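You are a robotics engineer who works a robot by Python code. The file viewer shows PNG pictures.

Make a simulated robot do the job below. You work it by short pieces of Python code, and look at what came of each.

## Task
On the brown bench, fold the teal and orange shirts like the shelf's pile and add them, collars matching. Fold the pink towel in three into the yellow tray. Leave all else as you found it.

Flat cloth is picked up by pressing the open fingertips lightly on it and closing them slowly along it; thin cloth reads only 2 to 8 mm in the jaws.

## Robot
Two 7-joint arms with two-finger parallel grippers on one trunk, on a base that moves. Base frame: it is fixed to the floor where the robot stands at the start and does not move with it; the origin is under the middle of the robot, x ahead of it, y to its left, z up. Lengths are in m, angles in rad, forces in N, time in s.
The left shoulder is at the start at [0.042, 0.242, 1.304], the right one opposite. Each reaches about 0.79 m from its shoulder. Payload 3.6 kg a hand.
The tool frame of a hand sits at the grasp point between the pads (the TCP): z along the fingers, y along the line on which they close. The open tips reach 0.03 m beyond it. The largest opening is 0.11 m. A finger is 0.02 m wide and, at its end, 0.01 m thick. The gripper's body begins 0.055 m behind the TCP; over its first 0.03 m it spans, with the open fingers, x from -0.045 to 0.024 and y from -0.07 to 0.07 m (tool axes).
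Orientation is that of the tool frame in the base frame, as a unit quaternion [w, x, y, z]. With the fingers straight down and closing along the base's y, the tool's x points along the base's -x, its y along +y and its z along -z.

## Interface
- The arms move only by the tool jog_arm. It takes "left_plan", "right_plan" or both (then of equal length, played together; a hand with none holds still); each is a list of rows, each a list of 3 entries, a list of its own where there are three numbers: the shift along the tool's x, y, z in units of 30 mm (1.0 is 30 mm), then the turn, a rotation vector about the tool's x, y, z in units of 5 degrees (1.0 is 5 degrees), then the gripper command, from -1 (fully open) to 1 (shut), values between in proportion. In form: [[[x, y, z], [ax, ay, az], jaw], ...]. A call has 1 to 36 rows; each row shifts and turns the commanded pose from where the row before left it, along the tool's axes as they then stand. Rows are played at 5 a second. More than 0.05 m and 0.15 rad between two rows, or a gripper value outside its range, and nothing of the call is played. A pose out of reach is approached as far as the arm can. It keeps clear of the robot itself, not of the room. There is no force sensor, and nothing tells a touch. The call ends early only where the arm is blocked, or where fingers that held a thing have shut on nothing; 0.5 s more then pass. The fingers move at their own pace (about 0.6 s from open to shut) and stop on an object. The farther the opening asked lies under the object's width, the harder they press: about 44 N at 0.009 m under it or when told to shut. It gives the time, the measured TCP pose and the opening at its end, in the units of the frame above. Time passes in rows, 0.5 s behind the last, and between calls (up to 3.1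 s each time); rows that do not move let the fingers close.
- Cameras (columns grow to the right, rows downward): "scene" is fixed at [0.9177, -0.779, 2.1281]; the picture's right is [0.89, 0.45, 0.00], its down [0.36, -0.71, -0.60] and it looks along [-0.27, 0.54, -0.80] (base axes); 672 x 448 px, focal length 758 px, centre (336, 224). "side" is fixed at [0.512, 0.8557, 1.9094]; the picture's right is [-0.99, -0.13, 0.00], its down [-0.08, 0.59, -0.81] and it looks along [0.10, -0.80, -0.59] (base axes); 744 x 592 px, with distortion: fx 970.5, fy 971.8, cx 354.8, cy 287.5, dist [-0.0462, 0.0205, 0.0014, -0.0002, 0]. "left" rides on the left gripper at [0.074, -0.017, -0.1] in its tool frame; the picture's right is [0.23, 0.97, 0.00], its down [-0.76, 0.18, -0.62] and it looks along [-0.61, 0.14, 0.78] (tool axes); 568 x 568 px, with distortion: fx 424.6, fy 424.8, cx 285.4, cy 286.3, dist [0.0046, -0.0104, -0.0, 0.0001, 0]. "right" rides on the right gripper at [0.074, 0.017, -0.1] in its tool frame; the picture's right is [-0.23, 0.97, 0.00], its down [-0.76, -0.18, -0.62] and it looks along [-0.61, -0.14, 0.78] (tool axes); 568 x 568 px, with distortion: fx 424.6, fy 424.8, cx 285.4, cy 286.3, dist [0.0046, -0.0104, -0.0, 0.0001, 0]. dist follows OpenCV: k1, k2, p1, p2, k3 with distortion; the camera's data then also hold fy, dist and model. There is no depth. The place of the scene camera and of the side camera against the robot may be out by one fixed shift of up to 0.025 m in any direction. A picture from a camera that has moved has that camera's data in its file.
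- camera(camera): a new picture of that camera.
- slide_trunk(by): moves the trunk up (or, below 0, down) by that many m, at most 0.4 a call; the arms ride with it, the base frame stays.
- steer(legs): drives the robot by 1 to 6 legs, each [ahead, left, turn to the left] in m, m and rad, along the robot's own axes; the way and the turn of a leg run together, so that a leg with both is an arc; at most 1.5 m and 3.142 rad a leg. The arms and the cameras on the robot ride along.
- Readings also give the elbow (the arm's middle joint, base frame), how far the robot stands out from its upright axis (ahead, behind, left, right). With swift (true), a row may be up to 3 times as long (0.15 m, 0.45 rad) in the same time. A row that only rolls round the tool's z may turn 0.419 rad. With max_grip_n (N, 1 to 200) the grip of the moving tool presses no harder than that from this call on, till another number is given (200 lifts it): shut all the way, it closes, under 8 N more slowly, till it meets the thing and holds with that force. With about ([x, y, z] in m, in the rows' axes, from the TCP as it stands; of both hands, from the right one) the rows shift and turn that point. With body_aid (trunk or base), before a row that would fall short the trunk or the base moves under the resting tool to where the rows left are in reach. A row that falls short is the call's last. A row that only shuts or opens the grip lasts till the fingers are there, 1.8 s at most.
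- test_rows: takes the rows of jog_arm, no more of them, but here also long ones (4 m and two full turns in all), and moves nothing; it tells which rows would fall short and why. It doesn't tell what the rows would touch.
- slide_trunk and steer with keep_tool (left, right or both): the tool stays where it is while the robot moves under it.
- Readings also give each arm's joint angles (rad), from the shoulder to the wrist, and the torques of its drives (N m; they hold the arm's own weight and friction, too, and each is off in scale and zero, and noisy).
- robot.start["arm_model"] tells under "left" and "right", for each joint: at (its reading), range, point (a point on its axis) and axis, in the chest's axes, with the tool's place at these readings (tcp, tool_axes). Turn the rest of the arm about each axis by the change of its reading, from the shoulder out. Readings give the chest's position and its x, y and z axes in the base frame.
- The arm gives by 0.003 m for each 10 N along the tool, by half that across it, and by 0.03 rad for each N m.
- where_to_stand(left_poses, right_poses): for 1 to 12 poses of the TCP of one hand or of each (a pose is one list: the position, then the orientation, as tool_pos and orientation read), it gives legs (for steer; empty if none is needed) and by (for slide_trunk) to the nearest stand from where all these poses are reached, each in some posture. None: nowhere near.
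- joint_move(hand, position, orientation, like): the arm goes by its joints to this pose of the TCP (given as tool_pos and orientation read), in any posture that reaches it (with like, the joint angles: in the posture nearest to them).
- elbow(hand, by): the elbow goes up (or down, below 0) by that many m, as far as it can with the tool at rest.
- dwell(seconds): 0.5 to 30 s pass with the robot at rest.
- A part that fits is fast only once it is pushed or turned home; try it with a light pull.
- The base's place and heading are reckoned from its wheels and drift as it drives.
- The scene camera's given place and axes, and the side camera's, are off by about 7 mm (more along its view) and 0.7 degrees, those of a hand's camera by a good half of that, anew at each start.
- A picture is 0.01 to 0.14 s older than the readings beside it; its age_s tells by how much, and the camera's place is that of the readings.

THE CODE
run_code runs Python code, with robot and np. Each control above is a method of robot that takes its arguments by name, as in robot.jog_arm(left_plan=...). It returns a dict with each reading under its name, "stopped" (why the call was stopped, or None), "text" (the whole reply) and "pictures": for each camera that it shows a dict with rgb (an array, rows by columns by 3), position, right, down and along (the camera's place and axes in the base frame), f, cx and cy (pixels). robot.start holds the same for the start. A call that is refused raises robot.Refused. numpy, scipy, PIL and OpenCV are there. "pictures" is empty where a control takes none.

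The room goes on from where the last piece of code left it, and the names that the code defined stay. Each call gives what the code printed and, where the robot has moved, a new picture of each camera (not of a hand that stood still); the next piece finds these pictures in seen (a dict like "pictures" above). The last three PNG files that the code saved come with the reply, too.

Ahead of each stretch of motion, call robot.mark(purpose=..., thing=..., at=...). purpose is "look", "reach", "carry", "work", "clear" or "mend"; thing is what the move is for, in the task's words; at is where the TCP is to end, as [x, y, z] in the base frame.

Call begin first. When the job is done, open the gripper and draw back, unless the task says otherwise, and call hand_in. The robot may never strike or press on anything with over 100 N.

Request:
begin()

```text
The code runs in /workdir/runs/start0.
time: 0.0
left_tool_pos: [0.5464, 0.1562, 1.2995]
left_orientation: [-0.003, 0.001, 1.0, 0.003]
left_grip_width: 0.1102
left_joint angles: [1.995, 0.358, -1.587, 1.082, 2.674, -2.32, 1.606]
left_joint torques: [23.1, 0.79, 5.44, -0.46, -0.07, 0.0, -0.04]
left_elbow: [0.3249, 0.324, 1.4111]
right_tool_pos: [0.3217, -0.2548, 1.3816]
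right_orientation: [-0.004, -0.001, 1.0, -0.002]
right_grip_width: 0.1102
right_joint angles: [-0.143, 2.358, 0.78, 1.941, -1.36, 2.018, -3.007]
right_joint torques: [7.01, 4.78, 3.94, -4.03, 0.0, 0.22, 0.07]
right_elbow: [0.111, -0.4481, 1.5301]
trunk travel left (down, up): [-0.418, 0.345]
robot x, y, heading: [-0.0012, 0.0048, -0.005]
stands out: [0.6, 0.27, 0.39, 0.52]
chest position: [0.0228, -0.0001, 1.305]
chest axes: [[0.998, 0.0, -0.0629], [0.0, 1.0, 0.0001], [0.0629, -0.0001, 0.998]]
at 0 s; pictures: scene, right, left, side
```

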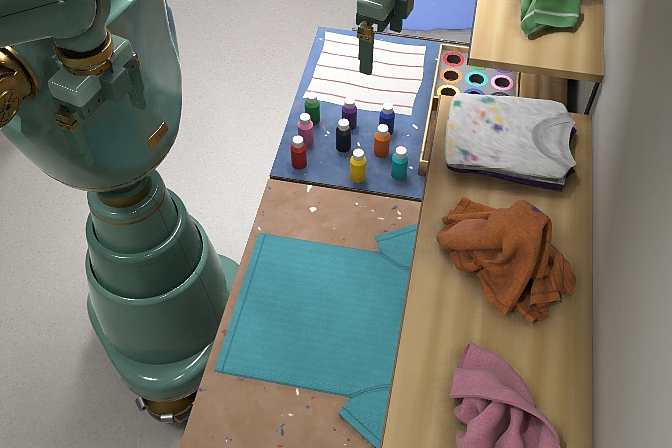

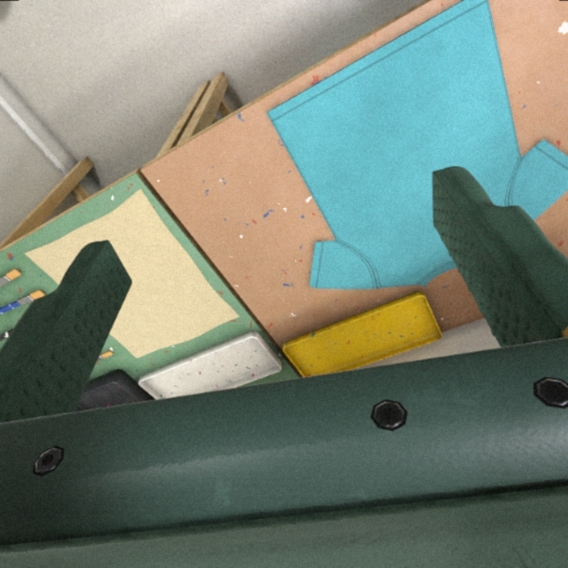

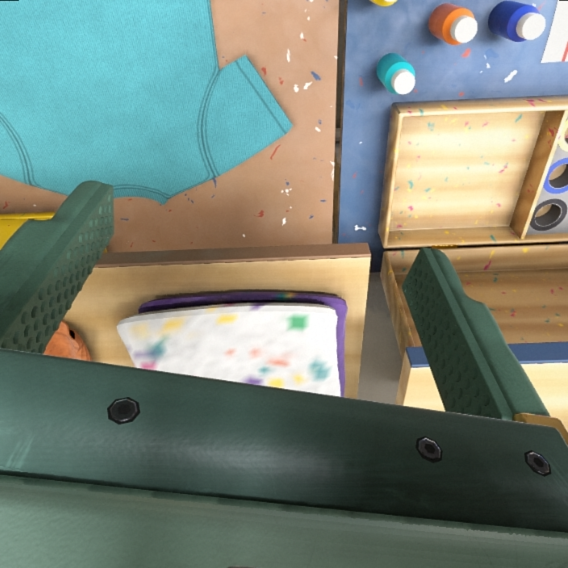

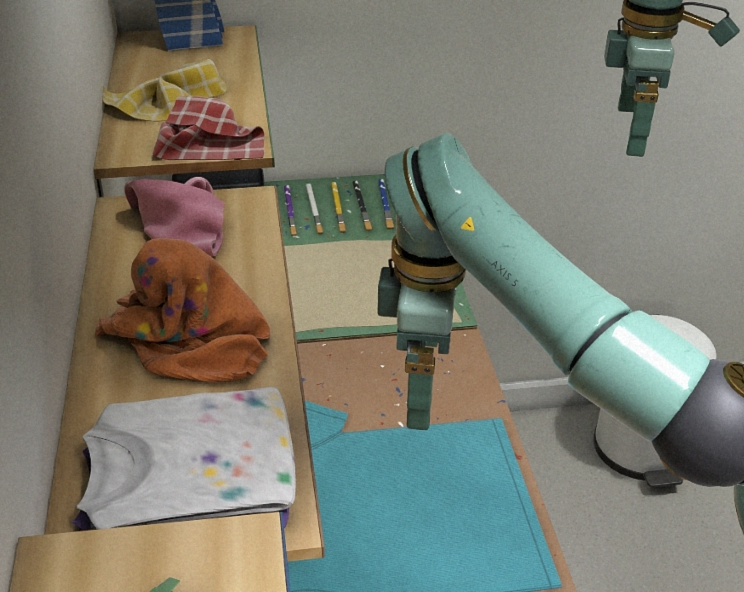

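```python
import numpy as np, cv2, os
from PIL import Image
print(robot.start.keys())
for k,v in robot.start['pictures'].items():
    print(k,{a:(b if a!='rgb' else b.shape) for a,b in v.items()})
print(robot.start['arm_model'])
print([m for m in dir(robot) if not m.startswith('_')])
P0=robot.start['pictures']
def save(img,name,s=1,box=None):
    if box is not None:
        img=img[box[1]:box[3],box[0]:box[2]]
    im=cv2.resize(img,None,fx=s,fy=s,interpolation=cv2.INTER_CUBIC)
    Image.fromarray(im).save(name)
save(P0['scene']['rgb'],'a.png',2.2)
save(P0['side']['rgb'],'b.png',2)
save(P0['right']['rgb'],'c.png',2)
```

```text
dict_keys(['stopped', 'text', 'time', 'left_tool_pos', 'left_orientation', 'left_grip_width', 'left_joint angles', 'left_joint torques', 'left_elbow', 'right_tool_pos', 'right_orientation', 'right_grip_width', 'right_joint angles', 'right_joint torques', 'right_elbow', 'trunk travel left (down, up)', 'robot x, y, heading', 'stands out', 'chest position', 'chest axes', 'pictures', 'arm_model'])
scene {'position': array([ 0.9177, -0.779 ,  2.1281]), 'right': array([0.8929, 0.4503, 0.    ]), 'down': array([ 0.3599, -0.7135, -0.6012]), 'along': array([-0.2707,  0.5368, -0.7991]), 'f': 758.0, 'cx': 336.0, 'cy': 224.0, 'age_s': 0.118, 'rgb': (448, 672, 3)}
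right {'position': array([ 0.2482, -0.2381,  1.482 ]), 'right': array([ 0.2258,  0.9741, -0.0044]), 'down': array([ 0.7673, -0.1751,  0.6169]), 'along': array([ 0.6002, -0.1426, -0.7871]), 'f': 424.6, 'cx': 285.4, 'cy': 286.3, 'fy': 424.8, 'dist': array([ 0.0046, -0.0104, -0.    ,  0.0001,  0.    ]), 'model': 'radial', 'age_s': 0.123, 'rgb': (568, 568, 3)}
left {'position': array([0.4735, 0.1386, 1.4013]), 'right': array([-0.2256,  0.9742,  0.0099]), 'down': array([0.7666, 0.1712, 0.619 ]), 'along': array([ 0.6013,  0.1472, -0.7854]), 'f': 424.6, 'cx': 285.4, 'cy': 286.3, 'fy': 424.8, 'dist': array([ 0.0046, -0.0104, -0.    ,  0.0001,  0.    ]), 'model': 'radial', 'age_s': 0.122, 'rgb': (568, 568, 3)}
side {'position': array([0.512 , 0.8557, 1.9094]), 'right': array([-0.9915, -0.1302,  0.    ]), 'down': array([-0.0769,  0.586 , -0.8066]), 'along': array([ 0.105 , -0.7998, -0.5911]), 'f': 970.5, 'cx': 354.8, 'cy': 287.5, 'fy': 971.8, 'dist': array([-0.0462,  0.0205,  0.0014, -0.0002,  0.    ]), 'model': 'radial', 'age_s': 0.122, 'rgb': (592, 744, 3)}
{'left': {'at': [1.99526, 0.35849, -1.58703, 1.08263, 2.67419, -2.31919, 1.60518], 'range': [[-1.15192, 2.96706], [-0.40143, 2.56563], [-2.56563, 2.56563], [0.03491, 2.51327], [-2.86234, 2.86234], [-2.86234, 2.86234], [-3.00197, 3.00197]], 'point': [[0.0194, 0.1738, 0.0002], [0.0194, 0.2418, 0.0002], [0.0993, 0.2746, 0.0363], [0.2951, 0.324, 0.1244], [0.3761, 0.2848, 0.1599], [0.5109, 0.155, 0.2178], [0.5141, 0.1555, 0.1629]], 'axis': [[0.0, -1.0, 0.0001], [-0.4122, 0.0001, 0.9111], [-0.8532, -0.3509, -0.386], [0.407, 0.0151, -0.9133], [-0.6883, 0.6624, -0.2958], [-0.8932, 0.0274, 0.4488], [-0.0586, -0.0077, 0.9983]], 'slides': [False, False, False, False, False, False, False], 'tcp': [0.522, 0.1565, 0.0281], 'tool_axes': [[-0.9983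, 0.0017, -0.0586], [0.0013, 1.0, 0.0078], [0.0586, 0.0077, -0.9983]]}, 'right': {'at': [-0.14347, 2.35742, 0.78016, 1.94081, -1.35891, 2.01708, -3.0079], 'range': [[-1.15192, 2.96706], [-0.40143, 2.56563], [-2.56563, 2.56563], [0.03491, 2.51327], [-2.86234, 2.86234], [-2.86234, 2.86234], [-3.00197, 3.00197]], 'point': [[0.0194, -0.1736, 0.0002], [0.0194, -0.2416, 0.0002], [0.0289, -0.3077, 0.0658], [0.0735, -0.4474, 0.2303], [0.1476, -0.3951, 0.2636], [0.2818, -0.2541, 0.2853], [0.2849, -0.2543, 0.2303]], 'axis': [[0.0, -1.0, 0.0001], [-0.9898, 0.0, 0.1426], [0.101, -0.7062, 0.7008], [-0.6247, 0.5032, 0.5971], [0.6854, 0.7197, 0.1105], [-0.0877, 0.8565, -0.5087], [0.0569, -0.0031, -0.9984]], 'slides': [False, False, False, False, False, False, False], 'tcp': [0.2926, -0.2547, 0.0956], 'tool_axes': [[-0.9984, -0.0013, -0.0569], [-0.0011, 1.0, -0.0032], [0.0569, -0.0031, -0.9984]]}}
['Refused', 'start']
at 0 s; pictures: a.png, b.png, c.png
```

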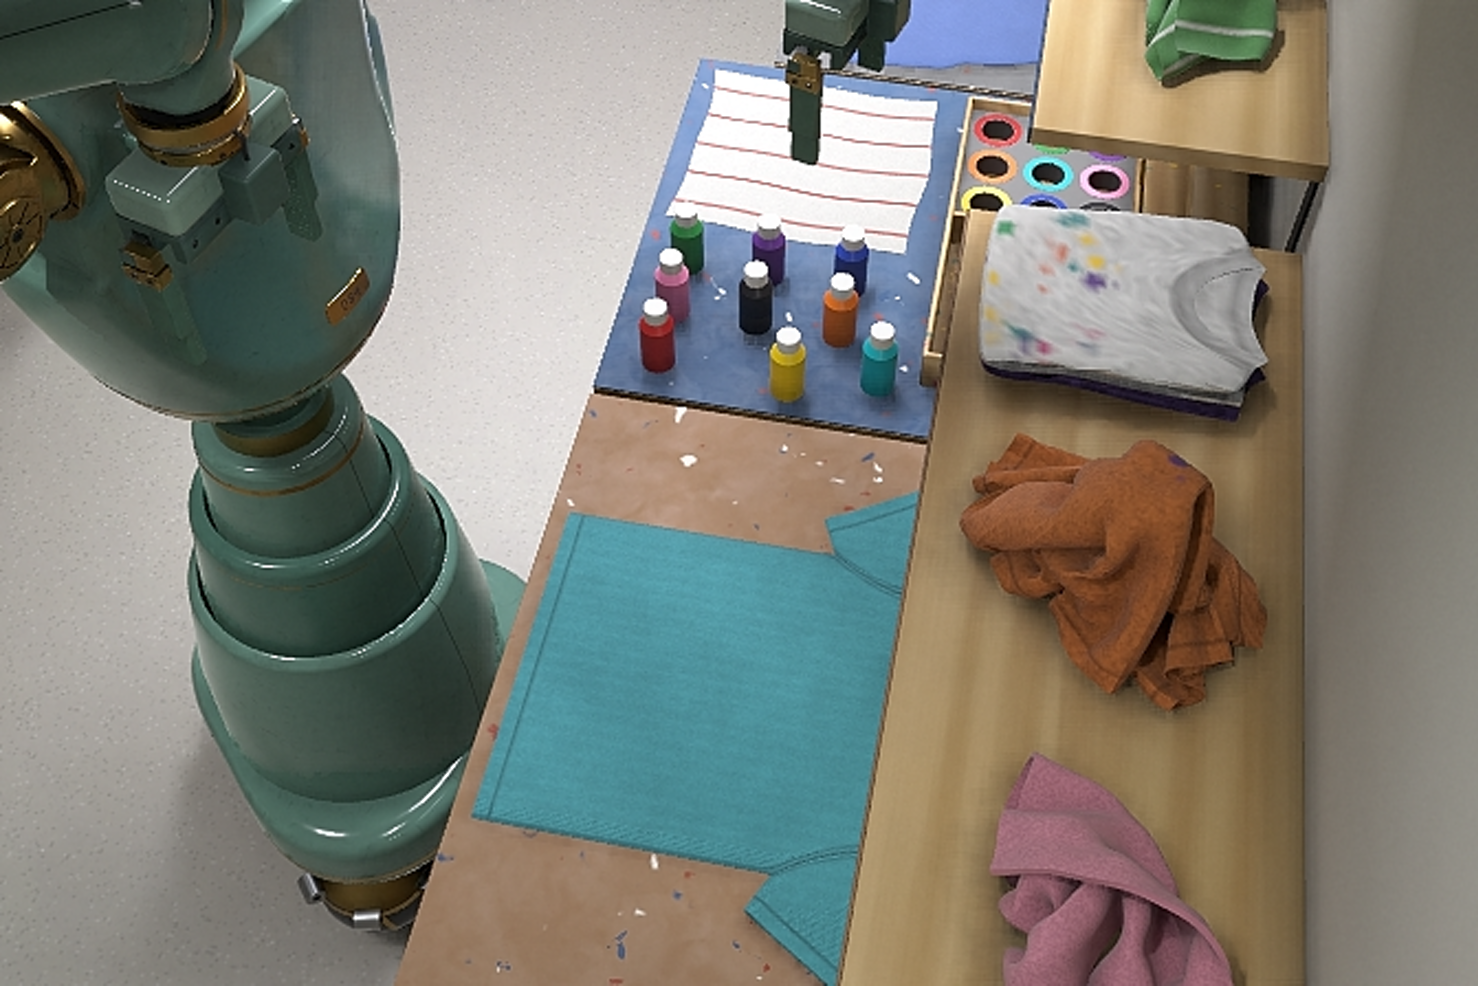

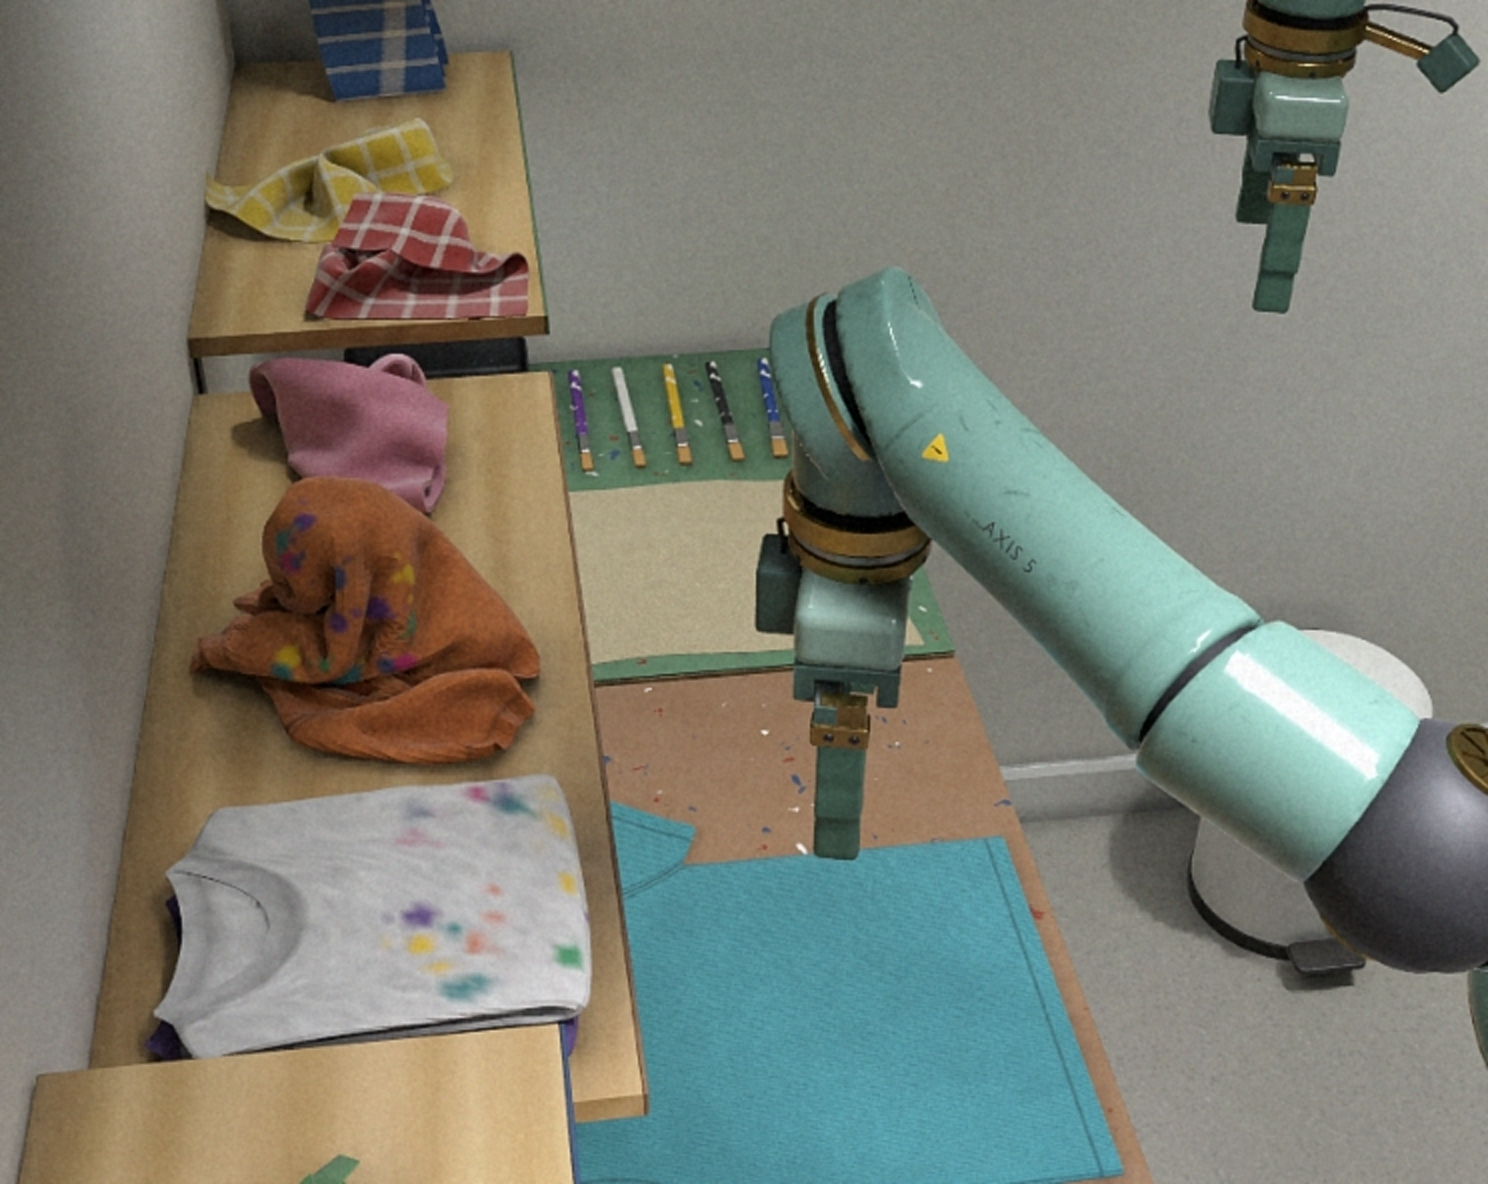

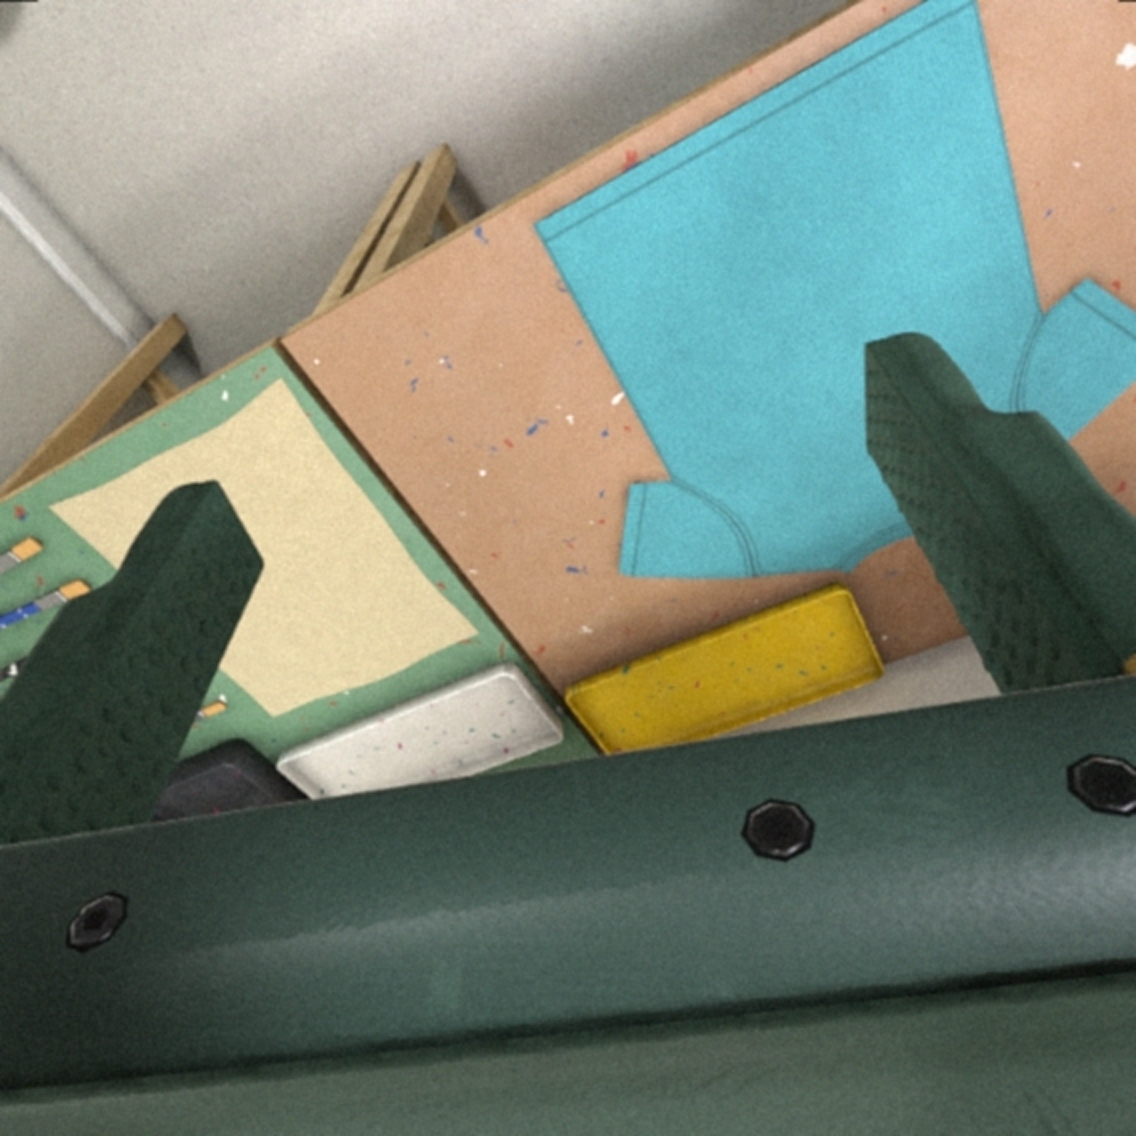

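```python
def ray(c,u,v):
    K=np.array([[c['f'],0,c['cx']],[0,c.get('fy',c['f']),c['cy']],[0,0,1.]])
    d=c.get('dist',None)
    p=cv2.undistortPoints(np.array([[[u,v]]],float),K,None if d is None else np.array(d,float))[0,0]
    r=c['right']*p[0]+c['down']*p[1]+c['along']
    return np.array(c['position'],float),r/np.linalg.norm(r)
def onz(c,u,v,z):
    o,r=ray(c,u,v); return o+r*(z-o[2])/r[2]
def proj(c,P):
    P=np.atleast_2d(np.array(P,float))-c['position']
    X=np.stack([P@c['right'],P@c['down'],P@c['along']],1)
    K=np.array([[c['f'],0,c['cx']],[0,c.get('fy',c['f']),c['cy']],[0,0,1.]])
    d=c.get('dist',np.zeros(5))
    return cv2.projectPoints(X,np.zeros(3),np.zeros(3),K,np.array(d,float))[0][:,0]
def tri(*obs):
    A=np.zeros((3,3));b=np.zeros(3);R=[]
    for c,u,v in obs:
        o,r=ray(c,u,v);M=np.eye(3)-np.outer(r,r);A+=M;b+=M@o;R.append((o,M))
    p=np.linalg.solve(A,b)
    return p.round(4),[round(float(np.linalg.norm(M@(p-o))),4) for o,M in R]
S,D,L,R_=P0['scene'],P0['side'],P0['left'],P0['right']
print('hem R',tri((S,473/2.2,818/2.2),(D,1002/2,837/2),(R_,536/2,224/2)))
print('hem L',tri((S,569/2.2,513/2.2),(D,1123/2,1171/2)))
print('sleeveR low',tri((S,746/2.2,912/2.2),(D,697/2,828/2),(R_,629/2,483/2)))
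print('armpit R',tri((S,771/2.2,873/2.2),(D,686/2,865/2),(R_,671/2,478/2)))
print('sleeveL low',tri((S,825/2.2,519/2.2),(L,246,55),(R_,1088/2,279/2)))
print('armpit L',tri((S,832/2.2,553/2.2),(L,219,69),(R_,1042/2,315/2)))
print('shelf corner L front',tri((S,969/2.2,211/2.2),(D,645/2,1094/2),(L,371,256)))
print('pile green spot',tri((S,1005/2.2,228/2.2),(D,568/2,956/2),(L,297,322)))
print('pile purple spot',tri((S,1095/2.2,282/2.2),(D,420/2,914/2)))
print('pile collar L',tri((S,1264/2.2,270/2.2),(D,158/2,1012/2)))
print('pile collar R',tri((S,1266/2.2,364/2.2),(D,167/2,872/2)))
print('shelf2 corner',tri((S,1033/2.2,127/2.2),(D,562/2,1024/2)))
save(L['rgb'],'a.png',2)
save(S['rgb'],'b.png',6,(430,80,600,205))
save(D['rgb'],'c.png',5,(60,370,320,550))
```

```text
hem R (array([ 0.4255, -0.3096,  0.8091]), [0.0016, 0.001, 0.0015])
hem L (array([0.3375, 0.0082, 0.8117]), [0.0032, 0.0032])
sleeveR low (array([ 0.6715, -0.2827,  0.8113]), [0.0021, 0.0012, 0.0023])
armpit R (array([ 0.675 , -0.2425,  0.8098]), [0.0025, 0.0002, 0.0025])
sleeveL low (array([0.5698, 0.1135, 0.8096]), [0.0091, 0.013, 0.0084])
armpit L (array([0.593 , 0.082 , 0.8077]), [0.0096, 0.0137, 0.0084])
shelf corner L front (array([0.6256, 0.2428, 1.1398]), [0.0039, 0.0032, 0.0054])
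pile green spot (array([0.6698, 0.1956, 1.1795]), [0.0026, 0.0019, 0.0024])
pile purple spot (array([0.7523, 0.1748, 1.1744]), [0.0004, 0.0004])
pile collar L (array([0.867 , 0.2527, 1.1697]), [0.0003, 0.0003])
pile collar R (array([0.897 , 0.1574, 1.1683]), [0.0002, 0.0002])
shelf2 corner (array([0.656 , 0.2744, 1.2186]), [0.0005, 0.0005])
at 0 s; pictures: a.png, b.png, c.png
```

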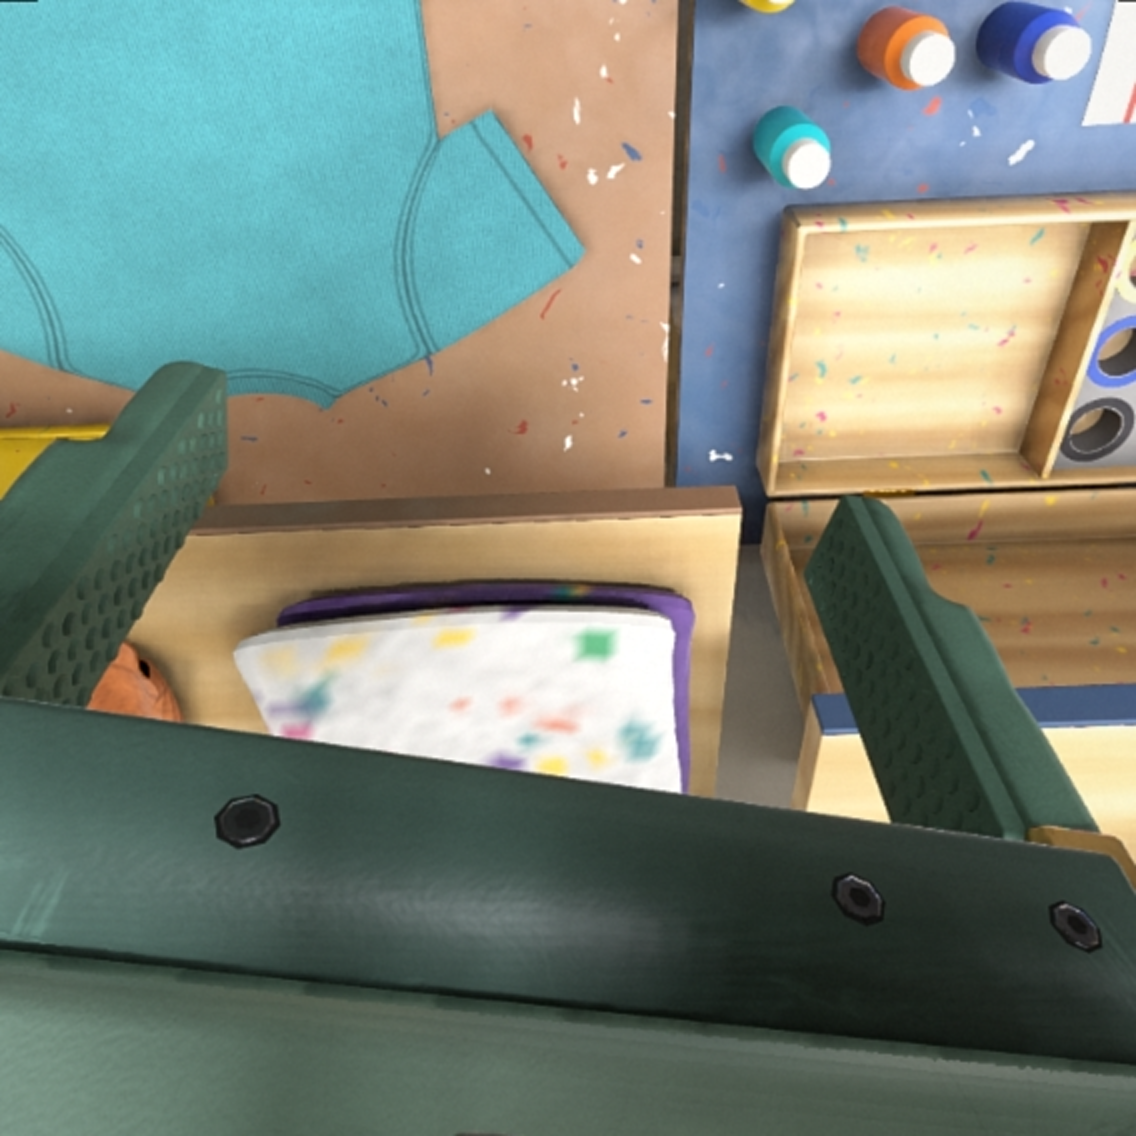

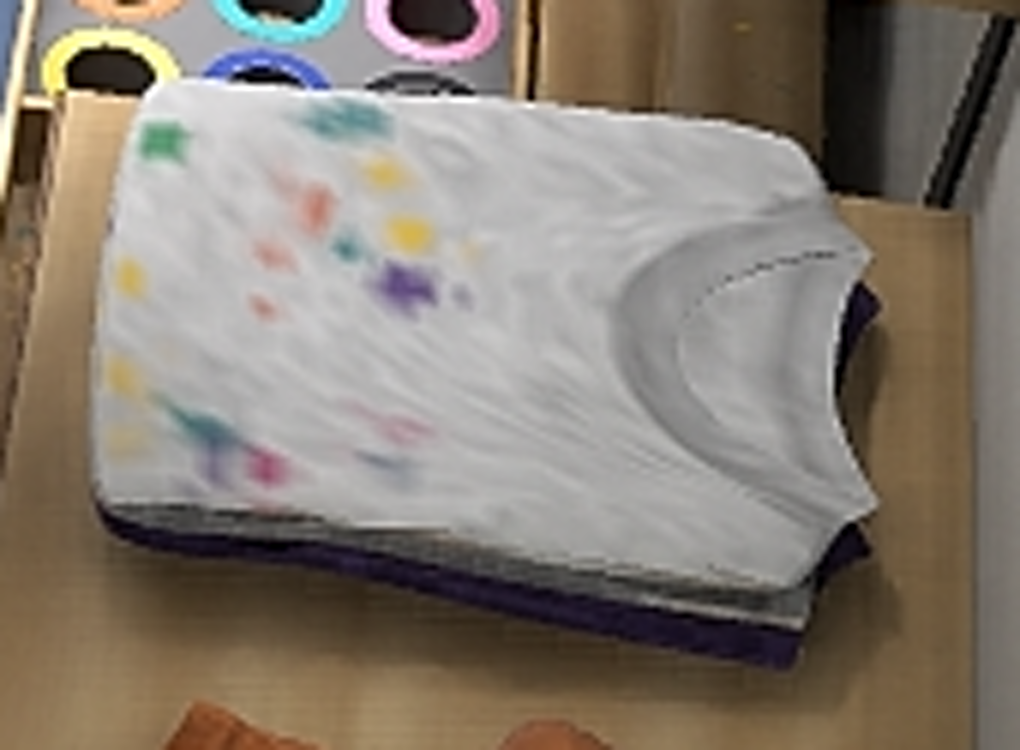

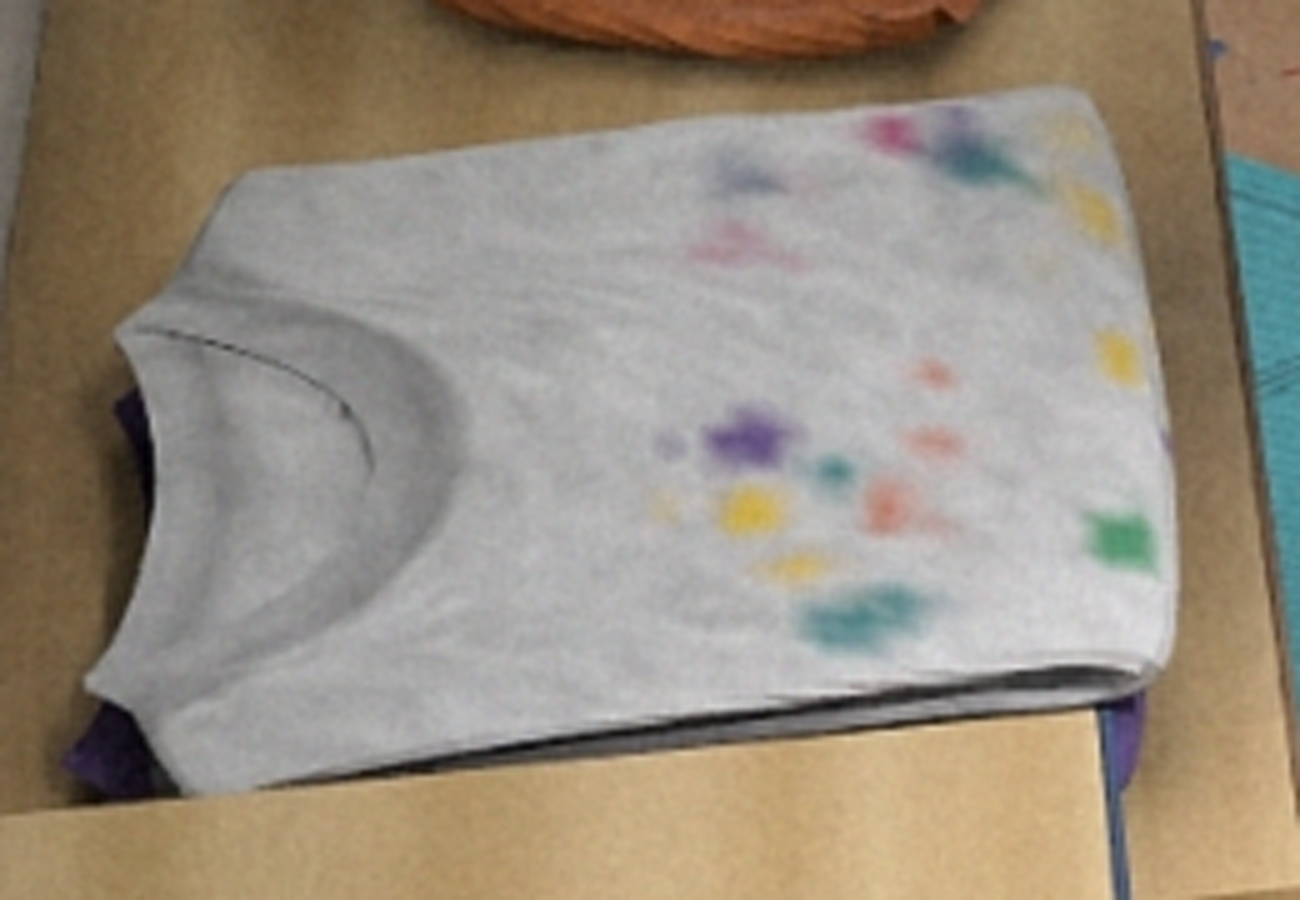

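```python
for n,(c,u,v) in dict(a=(S,594/2.2,394/2.2),b=(S,394/2.2,985/2.2),c=(R_,277/2,342/2),d=(D,955/2,657/2),e=(R_,855/2,3/2),f=(L,672/2,0),g=(L,666/2,480/2),h=(R_,968/2,637/2),i=(R_,750/2,727/2),j=(R_,603/2,752/2)).items():
    print(n,onz(c,u,v,0.806).round(4))
for n,(c,u,v) in dict(a=(S,969/2.2,211/2.2),b=(S,842/2.2,985/2.2),c=(D,550/2,372/2),d=(D,645/2,1094/2),e=(D,192/2,394/2),f=(S,1302/2.2,252/2.2),g=(S,1305/2.2,985/2.2),h=(L,741/2,512/2),i=(L,190/2,535/2)).items():
    print(n,onz(c,u,v,1.138).round(4))
```

```text
a [0.2774 0.1559 0.806 ]
b [ 0.4448 -0.4636  0.806 ]
c [ 0.4709 -0.5445  0.806 ]
d [ 0.4702 -0.5414  0.806 ]
e [ 0.3387 -0.0689  0.806 ]
f [0.5021 0.2119 0.806 ]
g [0.8177 0.3048 0.806 ]
h [0.9437 0.0346 0.806 ]
i [ 1.0355 -0.207   0.806 ]
j [ 1.0412 -0.3849  0.806 ]
a [0.6218 0.2422 1.138 ]
b [ 0.8068 -0.4201  1.138 ]
c [ 0.8083 -0.4388  1.138 ]
d [0.6243 0.2452 1.138 ]
e [ 1.0769 -0.3708  1.138 ]
f [0.8881 0.3216 1.138 ]
g [ 1.0581 -0.2934  1.138 ]
h [0.633  0.2437 1.138 ]
i [0.6889 0.0429 1.138 ]
at 0 s; pictures: none, as the robot has not moved
```

```python
TH=np.radians(15.3)
RB=np.array([[np.cos(TH),-np.sin(TH),0],[np.sin(TH),np.cos(TH),0],[0,0,1]])
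def W(p): return np.array(p,float)@RB.T   # bench->world
def B(p): return np.array(p,float)@RB     # world->bench
def ortho(c,z,ur=(0.25,1.0),vr=(-0.75,0.15),s=1300,grid=0.05,name=None):
    # picture: up = +u, left = +v
    us=np.arange(ur[1],ur[0],-1/s);vs=np.arange(vr[1],vr[0],-1/s)
    U,V=np.meshgrid(us,vs,indexing='ij')
    P=W(np.stack([U,V,np.full_like(U,z)],-1).reshape(-1,3))-c['position']
    X,Y,Z=P@c['right'],P@c['down'],P@c['along']
    Z=np.where(Z>1e-3,Z,np.nan)
    x,y=X/Z,Y/Z
    d=c.get('dist',np.zeros(5));r2=x*x+y*y
    k=1+d[0]*r2+d[1]*r2*r2
    xd=x*k+2*d[2]*x*y+d[3]*(r2+2*x*x);yd=y*k+d[2]*(r2+2*y*y)+2*d[3]*x*y
    mx=np.nan_to_num(np.where(r2<2,xd*c['f']+c['cx'],-9),nan=-9).reshape(U.shape).astype('f4');my=np.nan_to_num(yd*c.get('fy',c['f'])+c['cy'],nan=-9).reshape(U.shape).astype('f4')
    im=cv2.remap(c['rgb'],mx,my,cv2.INTER_CUBIC)
    if grid:
        ov=im.copy()
        for u in np.arange(np.ceil(ur[0]/grid)*grid,ur[1],grid):
            r=int(round((ur[1]-u)*s));cv2.line(ov,(0,r),(im.shape[1],r),(255,255,255),1)
        for v in np.arange(np.ceil(vr[0]/grid)*grid,vr[1],grid):
            r=int(round((vr[1]-v)*s));cv2.line(ov,(r,0),(r,im.shape[0]),(255,255,255),1)
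        im=cv2.addWeighted(ov,0.3,im,0.7,0)
        for u in np.arange(np.ceil(ur[0]/grid)*grid,ur[1],grid):
            r=int(round((ur[1]-u)*s));cv2.putText(im,'%.2f'%u,(2,r-2),0,0.42,(255,255,0),1,cv2.LINE_AA)
        for v in np.arange(np.ceil(vr[0]/grid)*grid,vr[1],grid):
            r=int(round((vr[1]-v)*s));cv2.putText(im,'%.2f'%v,(r+2,12),0,0.42,(255,255,0),1,cv2.LINE_AA)
    if name: Image.fromarray(im).save(name)
    return im
ZB=0.806;ZS=1.138
ortho(R_,ZB,name='a.png');ortho(L,ZB,name='b.png');ortho(S,ZB,name='c.png');
```

```text
at 0 s; pictures: a.png, b.png, c.png
```

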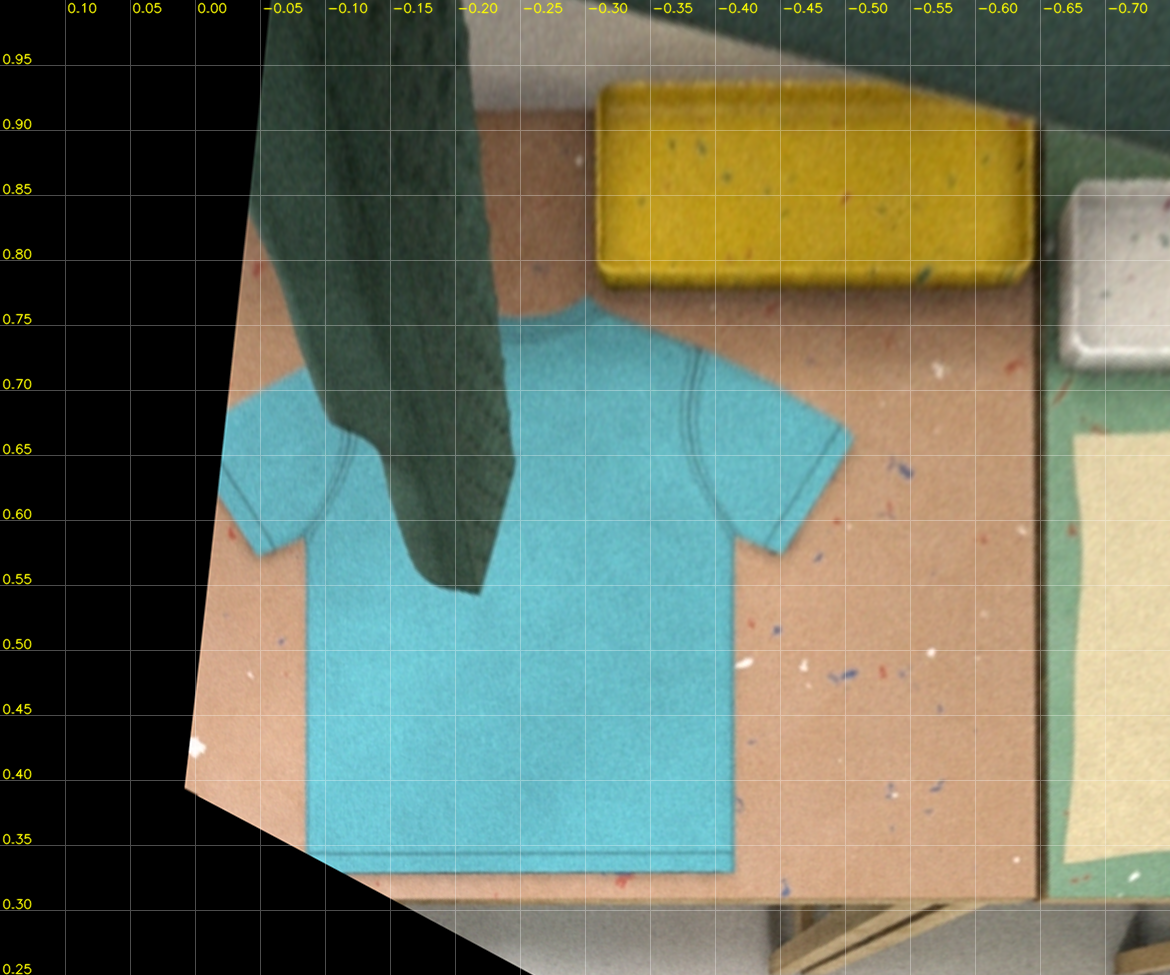

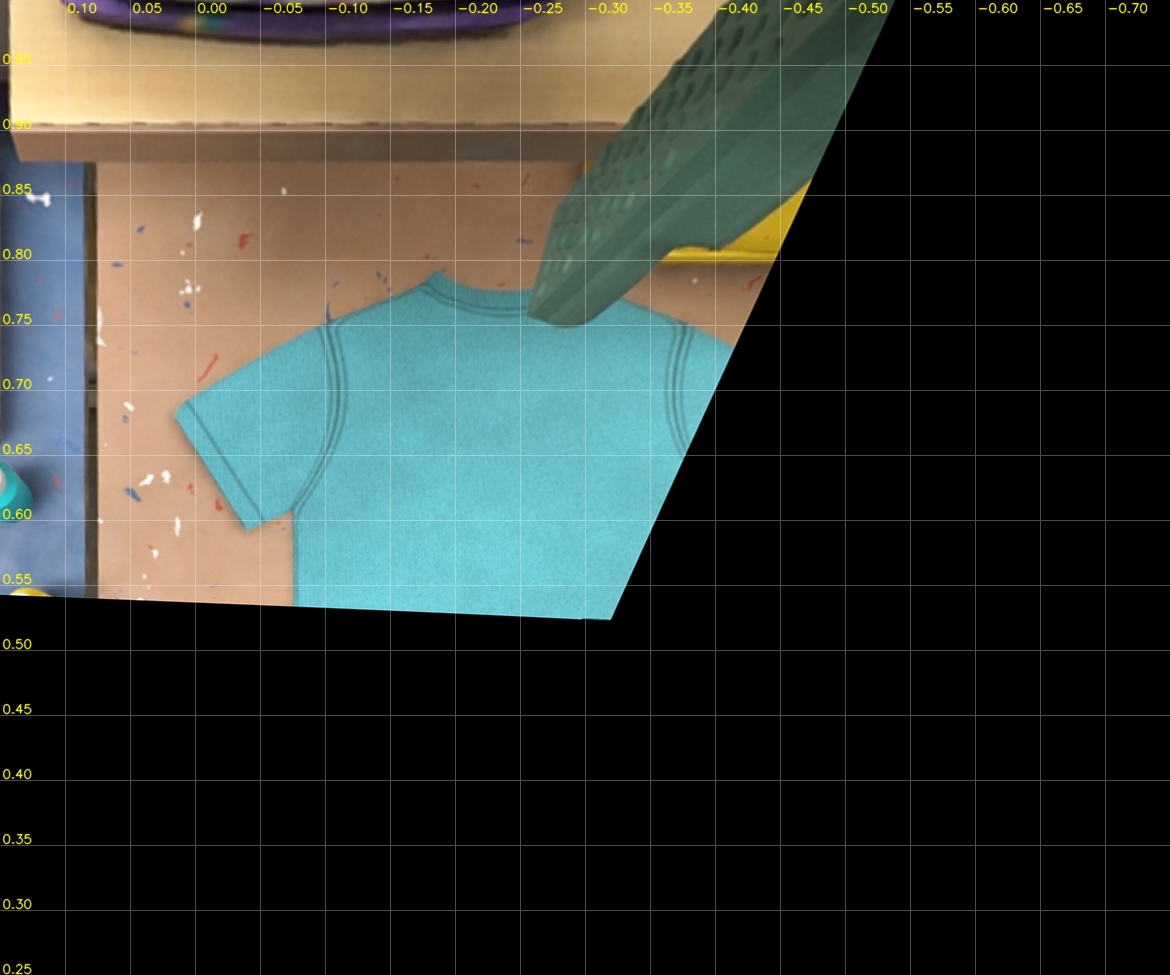

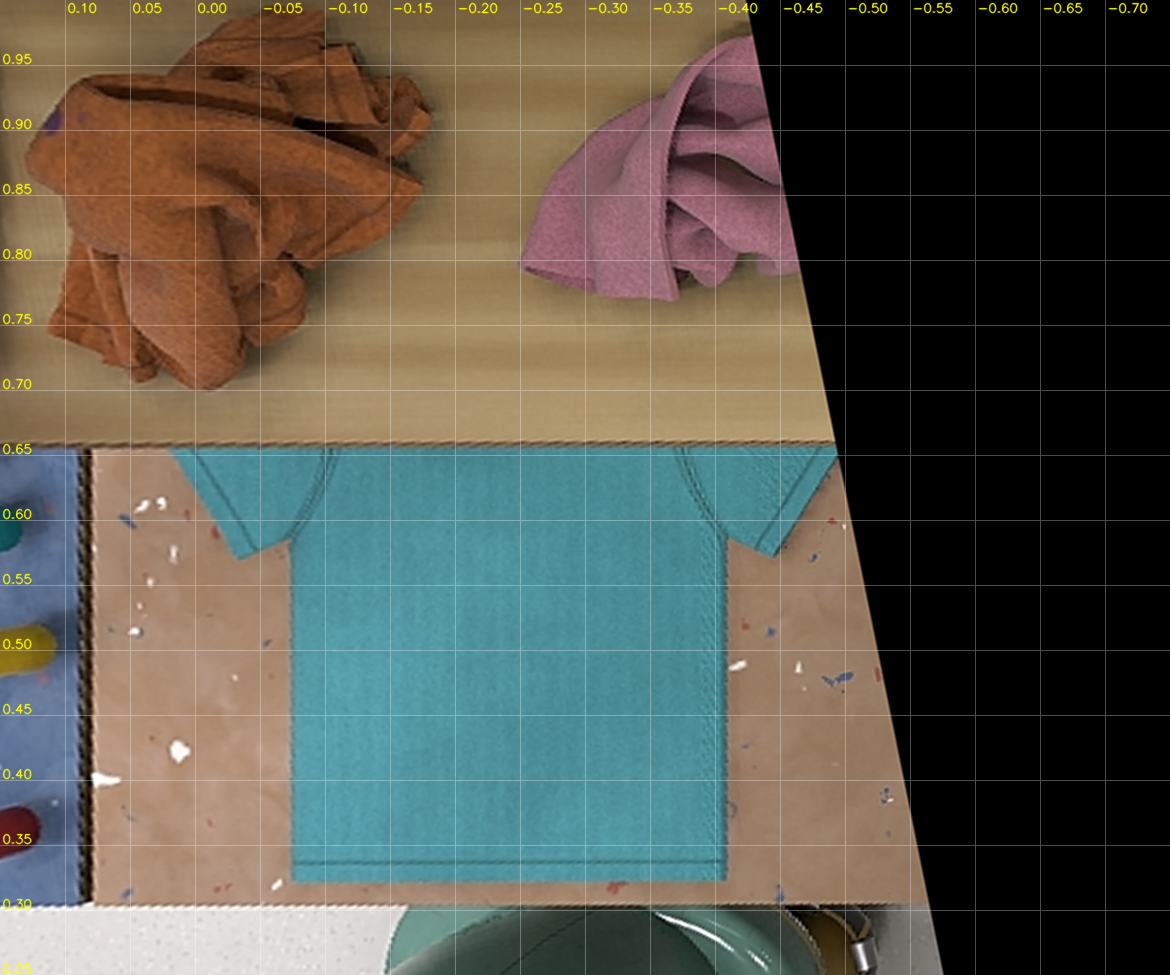

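```python
ortho(S,1.17,ur=(0.6,1.0),name='a.png',s=1500);ortho(D,1.17,ur=(0.6,1.0),name='b.png',s=1500);ortho(D,ZB,name='c.png');
```

```text
at 0 s; pictures: a.png, b.png, c.png
```

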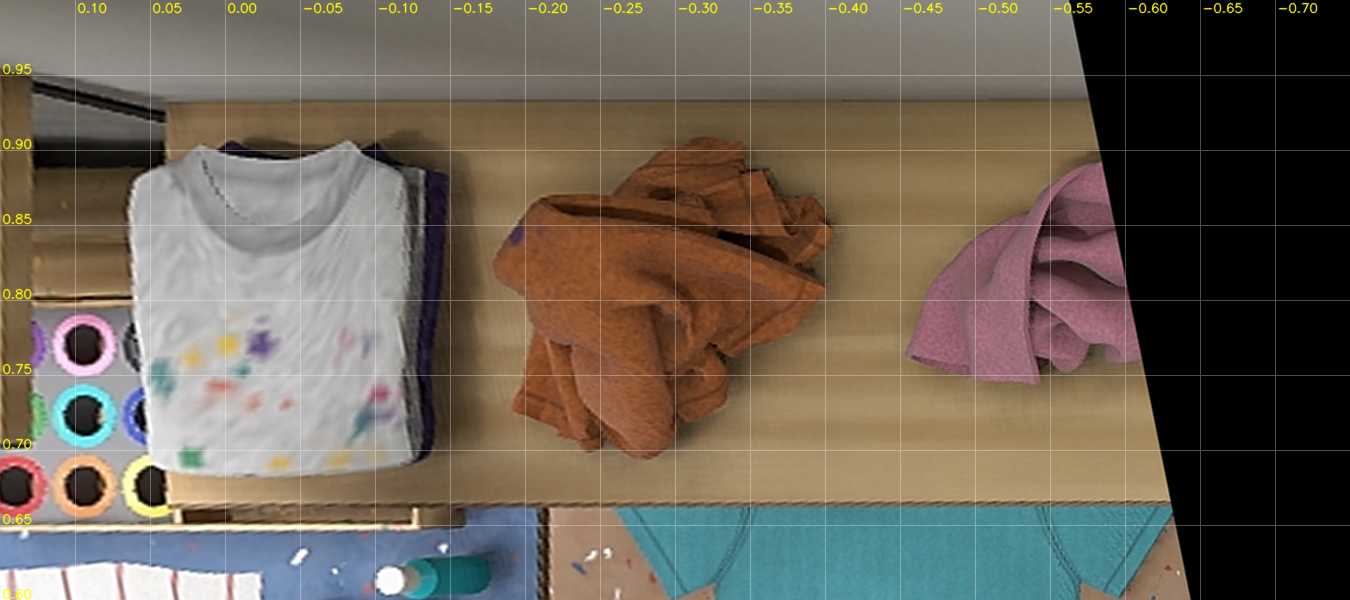

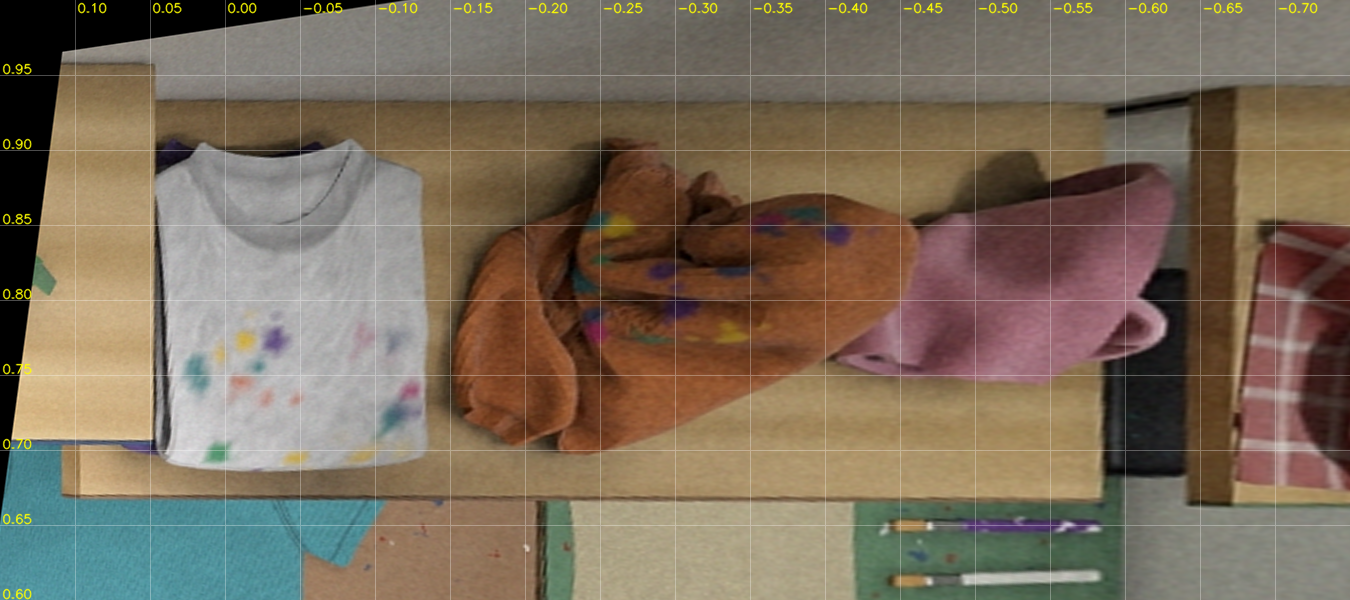

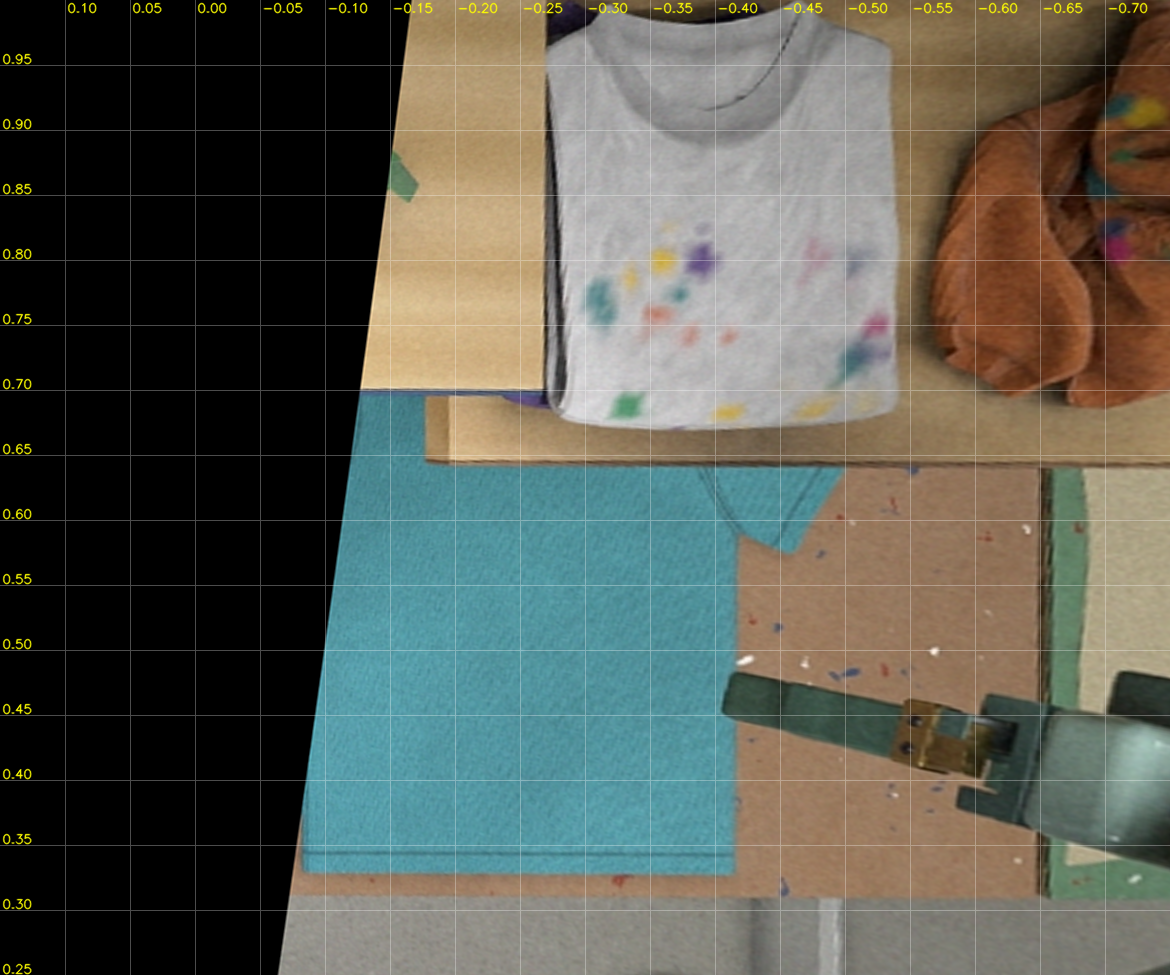

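```python
import time
from scipy.spatial.transform import Rotation as Ro, Slerp
from scipy.optimize import least_squares, minimize
def q2R(q): return Ro.from_quat([q[1],q[2],q[3],q[0]]).as_matrix()
def R2q(R):
    q=Ro.from_matrix(R).as_quat(); return [float(q[3]),float(q[0]),float(q[1]),float(q[2])]
AM=robot.start['arm_model']
def rot(a,t):
    K=np.array([[0,-a[2],a[1]],[a[2],0,-a[0]],[-a[1],a[0],0]]);return np.eye(3)+np.sin(t)*K+(1-np.cos(t))*K@K
for h in AM:
    for k in ('at','point','axis','tcp','tool_axes','range'): AM[h][k]=np.array(AM[h][k],float)
    AM[h]['axis']/=np.linalg.norm(AM[h]['axis'],axis=1,keepdims=True)
def fk(h,q,cp,cR):
    m=AM[h];R=np.eye(3);t=np.zeros(3);pts=[];axs=[]
    for i in range(7):
        pts.append(R@m['point'][i]+t);axs.append(R@m['axis'][i])
        Ri=rot(m['axis'][i],q[i]-m['at'][i]);ti=m['point'][i]-Ri@m['point'][i]
        t=R@ti+t;R=R@Ri
    return cR@(R@m['tcp']+t)+cp, cR@R@m['tool_axes'].T, np.array(pts)@cR.T+cp, np.array(axs)@cR.T
st=robot.start
for h in ('left','right'):
    p,R,pts,ax=fk(h,st[h+'_joint angles'],np.array(st['chest position']),np.array(st['chest axes']).T)
    print(h,p.round(4),st[h+'_tool_pos']);print(pts.round(3));print(np.linalg.norm(np.diff(pts,axis=0),axis=1).round(3))
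def draw_tool(c,st,hands=('left','right'),s=2,im=None):
    if im is None: im=cv2.resize(c['rgb'],None,fx=s,fy=s,interpolation=cv2.INTER_CUBIC)
    for h in hands:
        p=np.array(st[h+'_tool_pos']);R=q2R(st[h+'_orientation']);w=st[h+'_grip_width']/2
        for sg in (-1,1):
            pts=np.array([[-.01,sg*w,.03],[.01,sg*w,.03],[.01,sg*(w+.01),.03],[-.01,sg*(w+.01),.03]])@R.T+p
            uv=(proj(c,pts)+0.5)*s-0.5
            cv2.polylines(im,[np.round(uv).astype(np.int32)],True,(255,0,0),1,cv2.LINE_AA)
    return im
a=draw_tool(L,st,('left',));b=draw_tool(R_,st,('right',))
Image.fromarray(np.vstack([a[250:700],b[250:700]])).save('a.png')
a=draw_tool(S,st,s=4);b=draw_tool(D,st,s=4)
Image.fromarray(np.hstack([a[100:700,200:700],a[0:600,1300:1700],b[1300:1900,1500:1900],b[200:800,2350:2750]])).save('b.png')
```

```text
left [0.5456 0.1564 1.3001] [0.5464, 0.1562, 1.2995]
[[0.042 0.174 1.304]
 [0.042 0.242 1.304]
 [0.124 0.274 1.335]
 [0.325 0.324 1.411]
 [0.408 0.285 1.441]
 [0.546 0.155 1.49 ]
 [0.546 0.155 1.435]]
[0.068 0.094 0.22  0.097 0.196 0.055]
right [ 0.3208 -0.2549  1.382 ] [0.3217, -0.2548, 1.3816]
[[ 0.042 -0.174  1.304]
 [ 0.042 -0.242  1.304]
 [ 0.056 -0.308  1.369]
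 [ 0.111 -0.447  1.53 ]
 [ 0.187 -0.395  1.559]
 [ 0.322 -0.254  1.572]
 [ 0.322 -0.254  1.517]]
[0.068 0.094 0.22  0.097 0.196 0.055]
at 0 s; pictures: a.png, b.png
```

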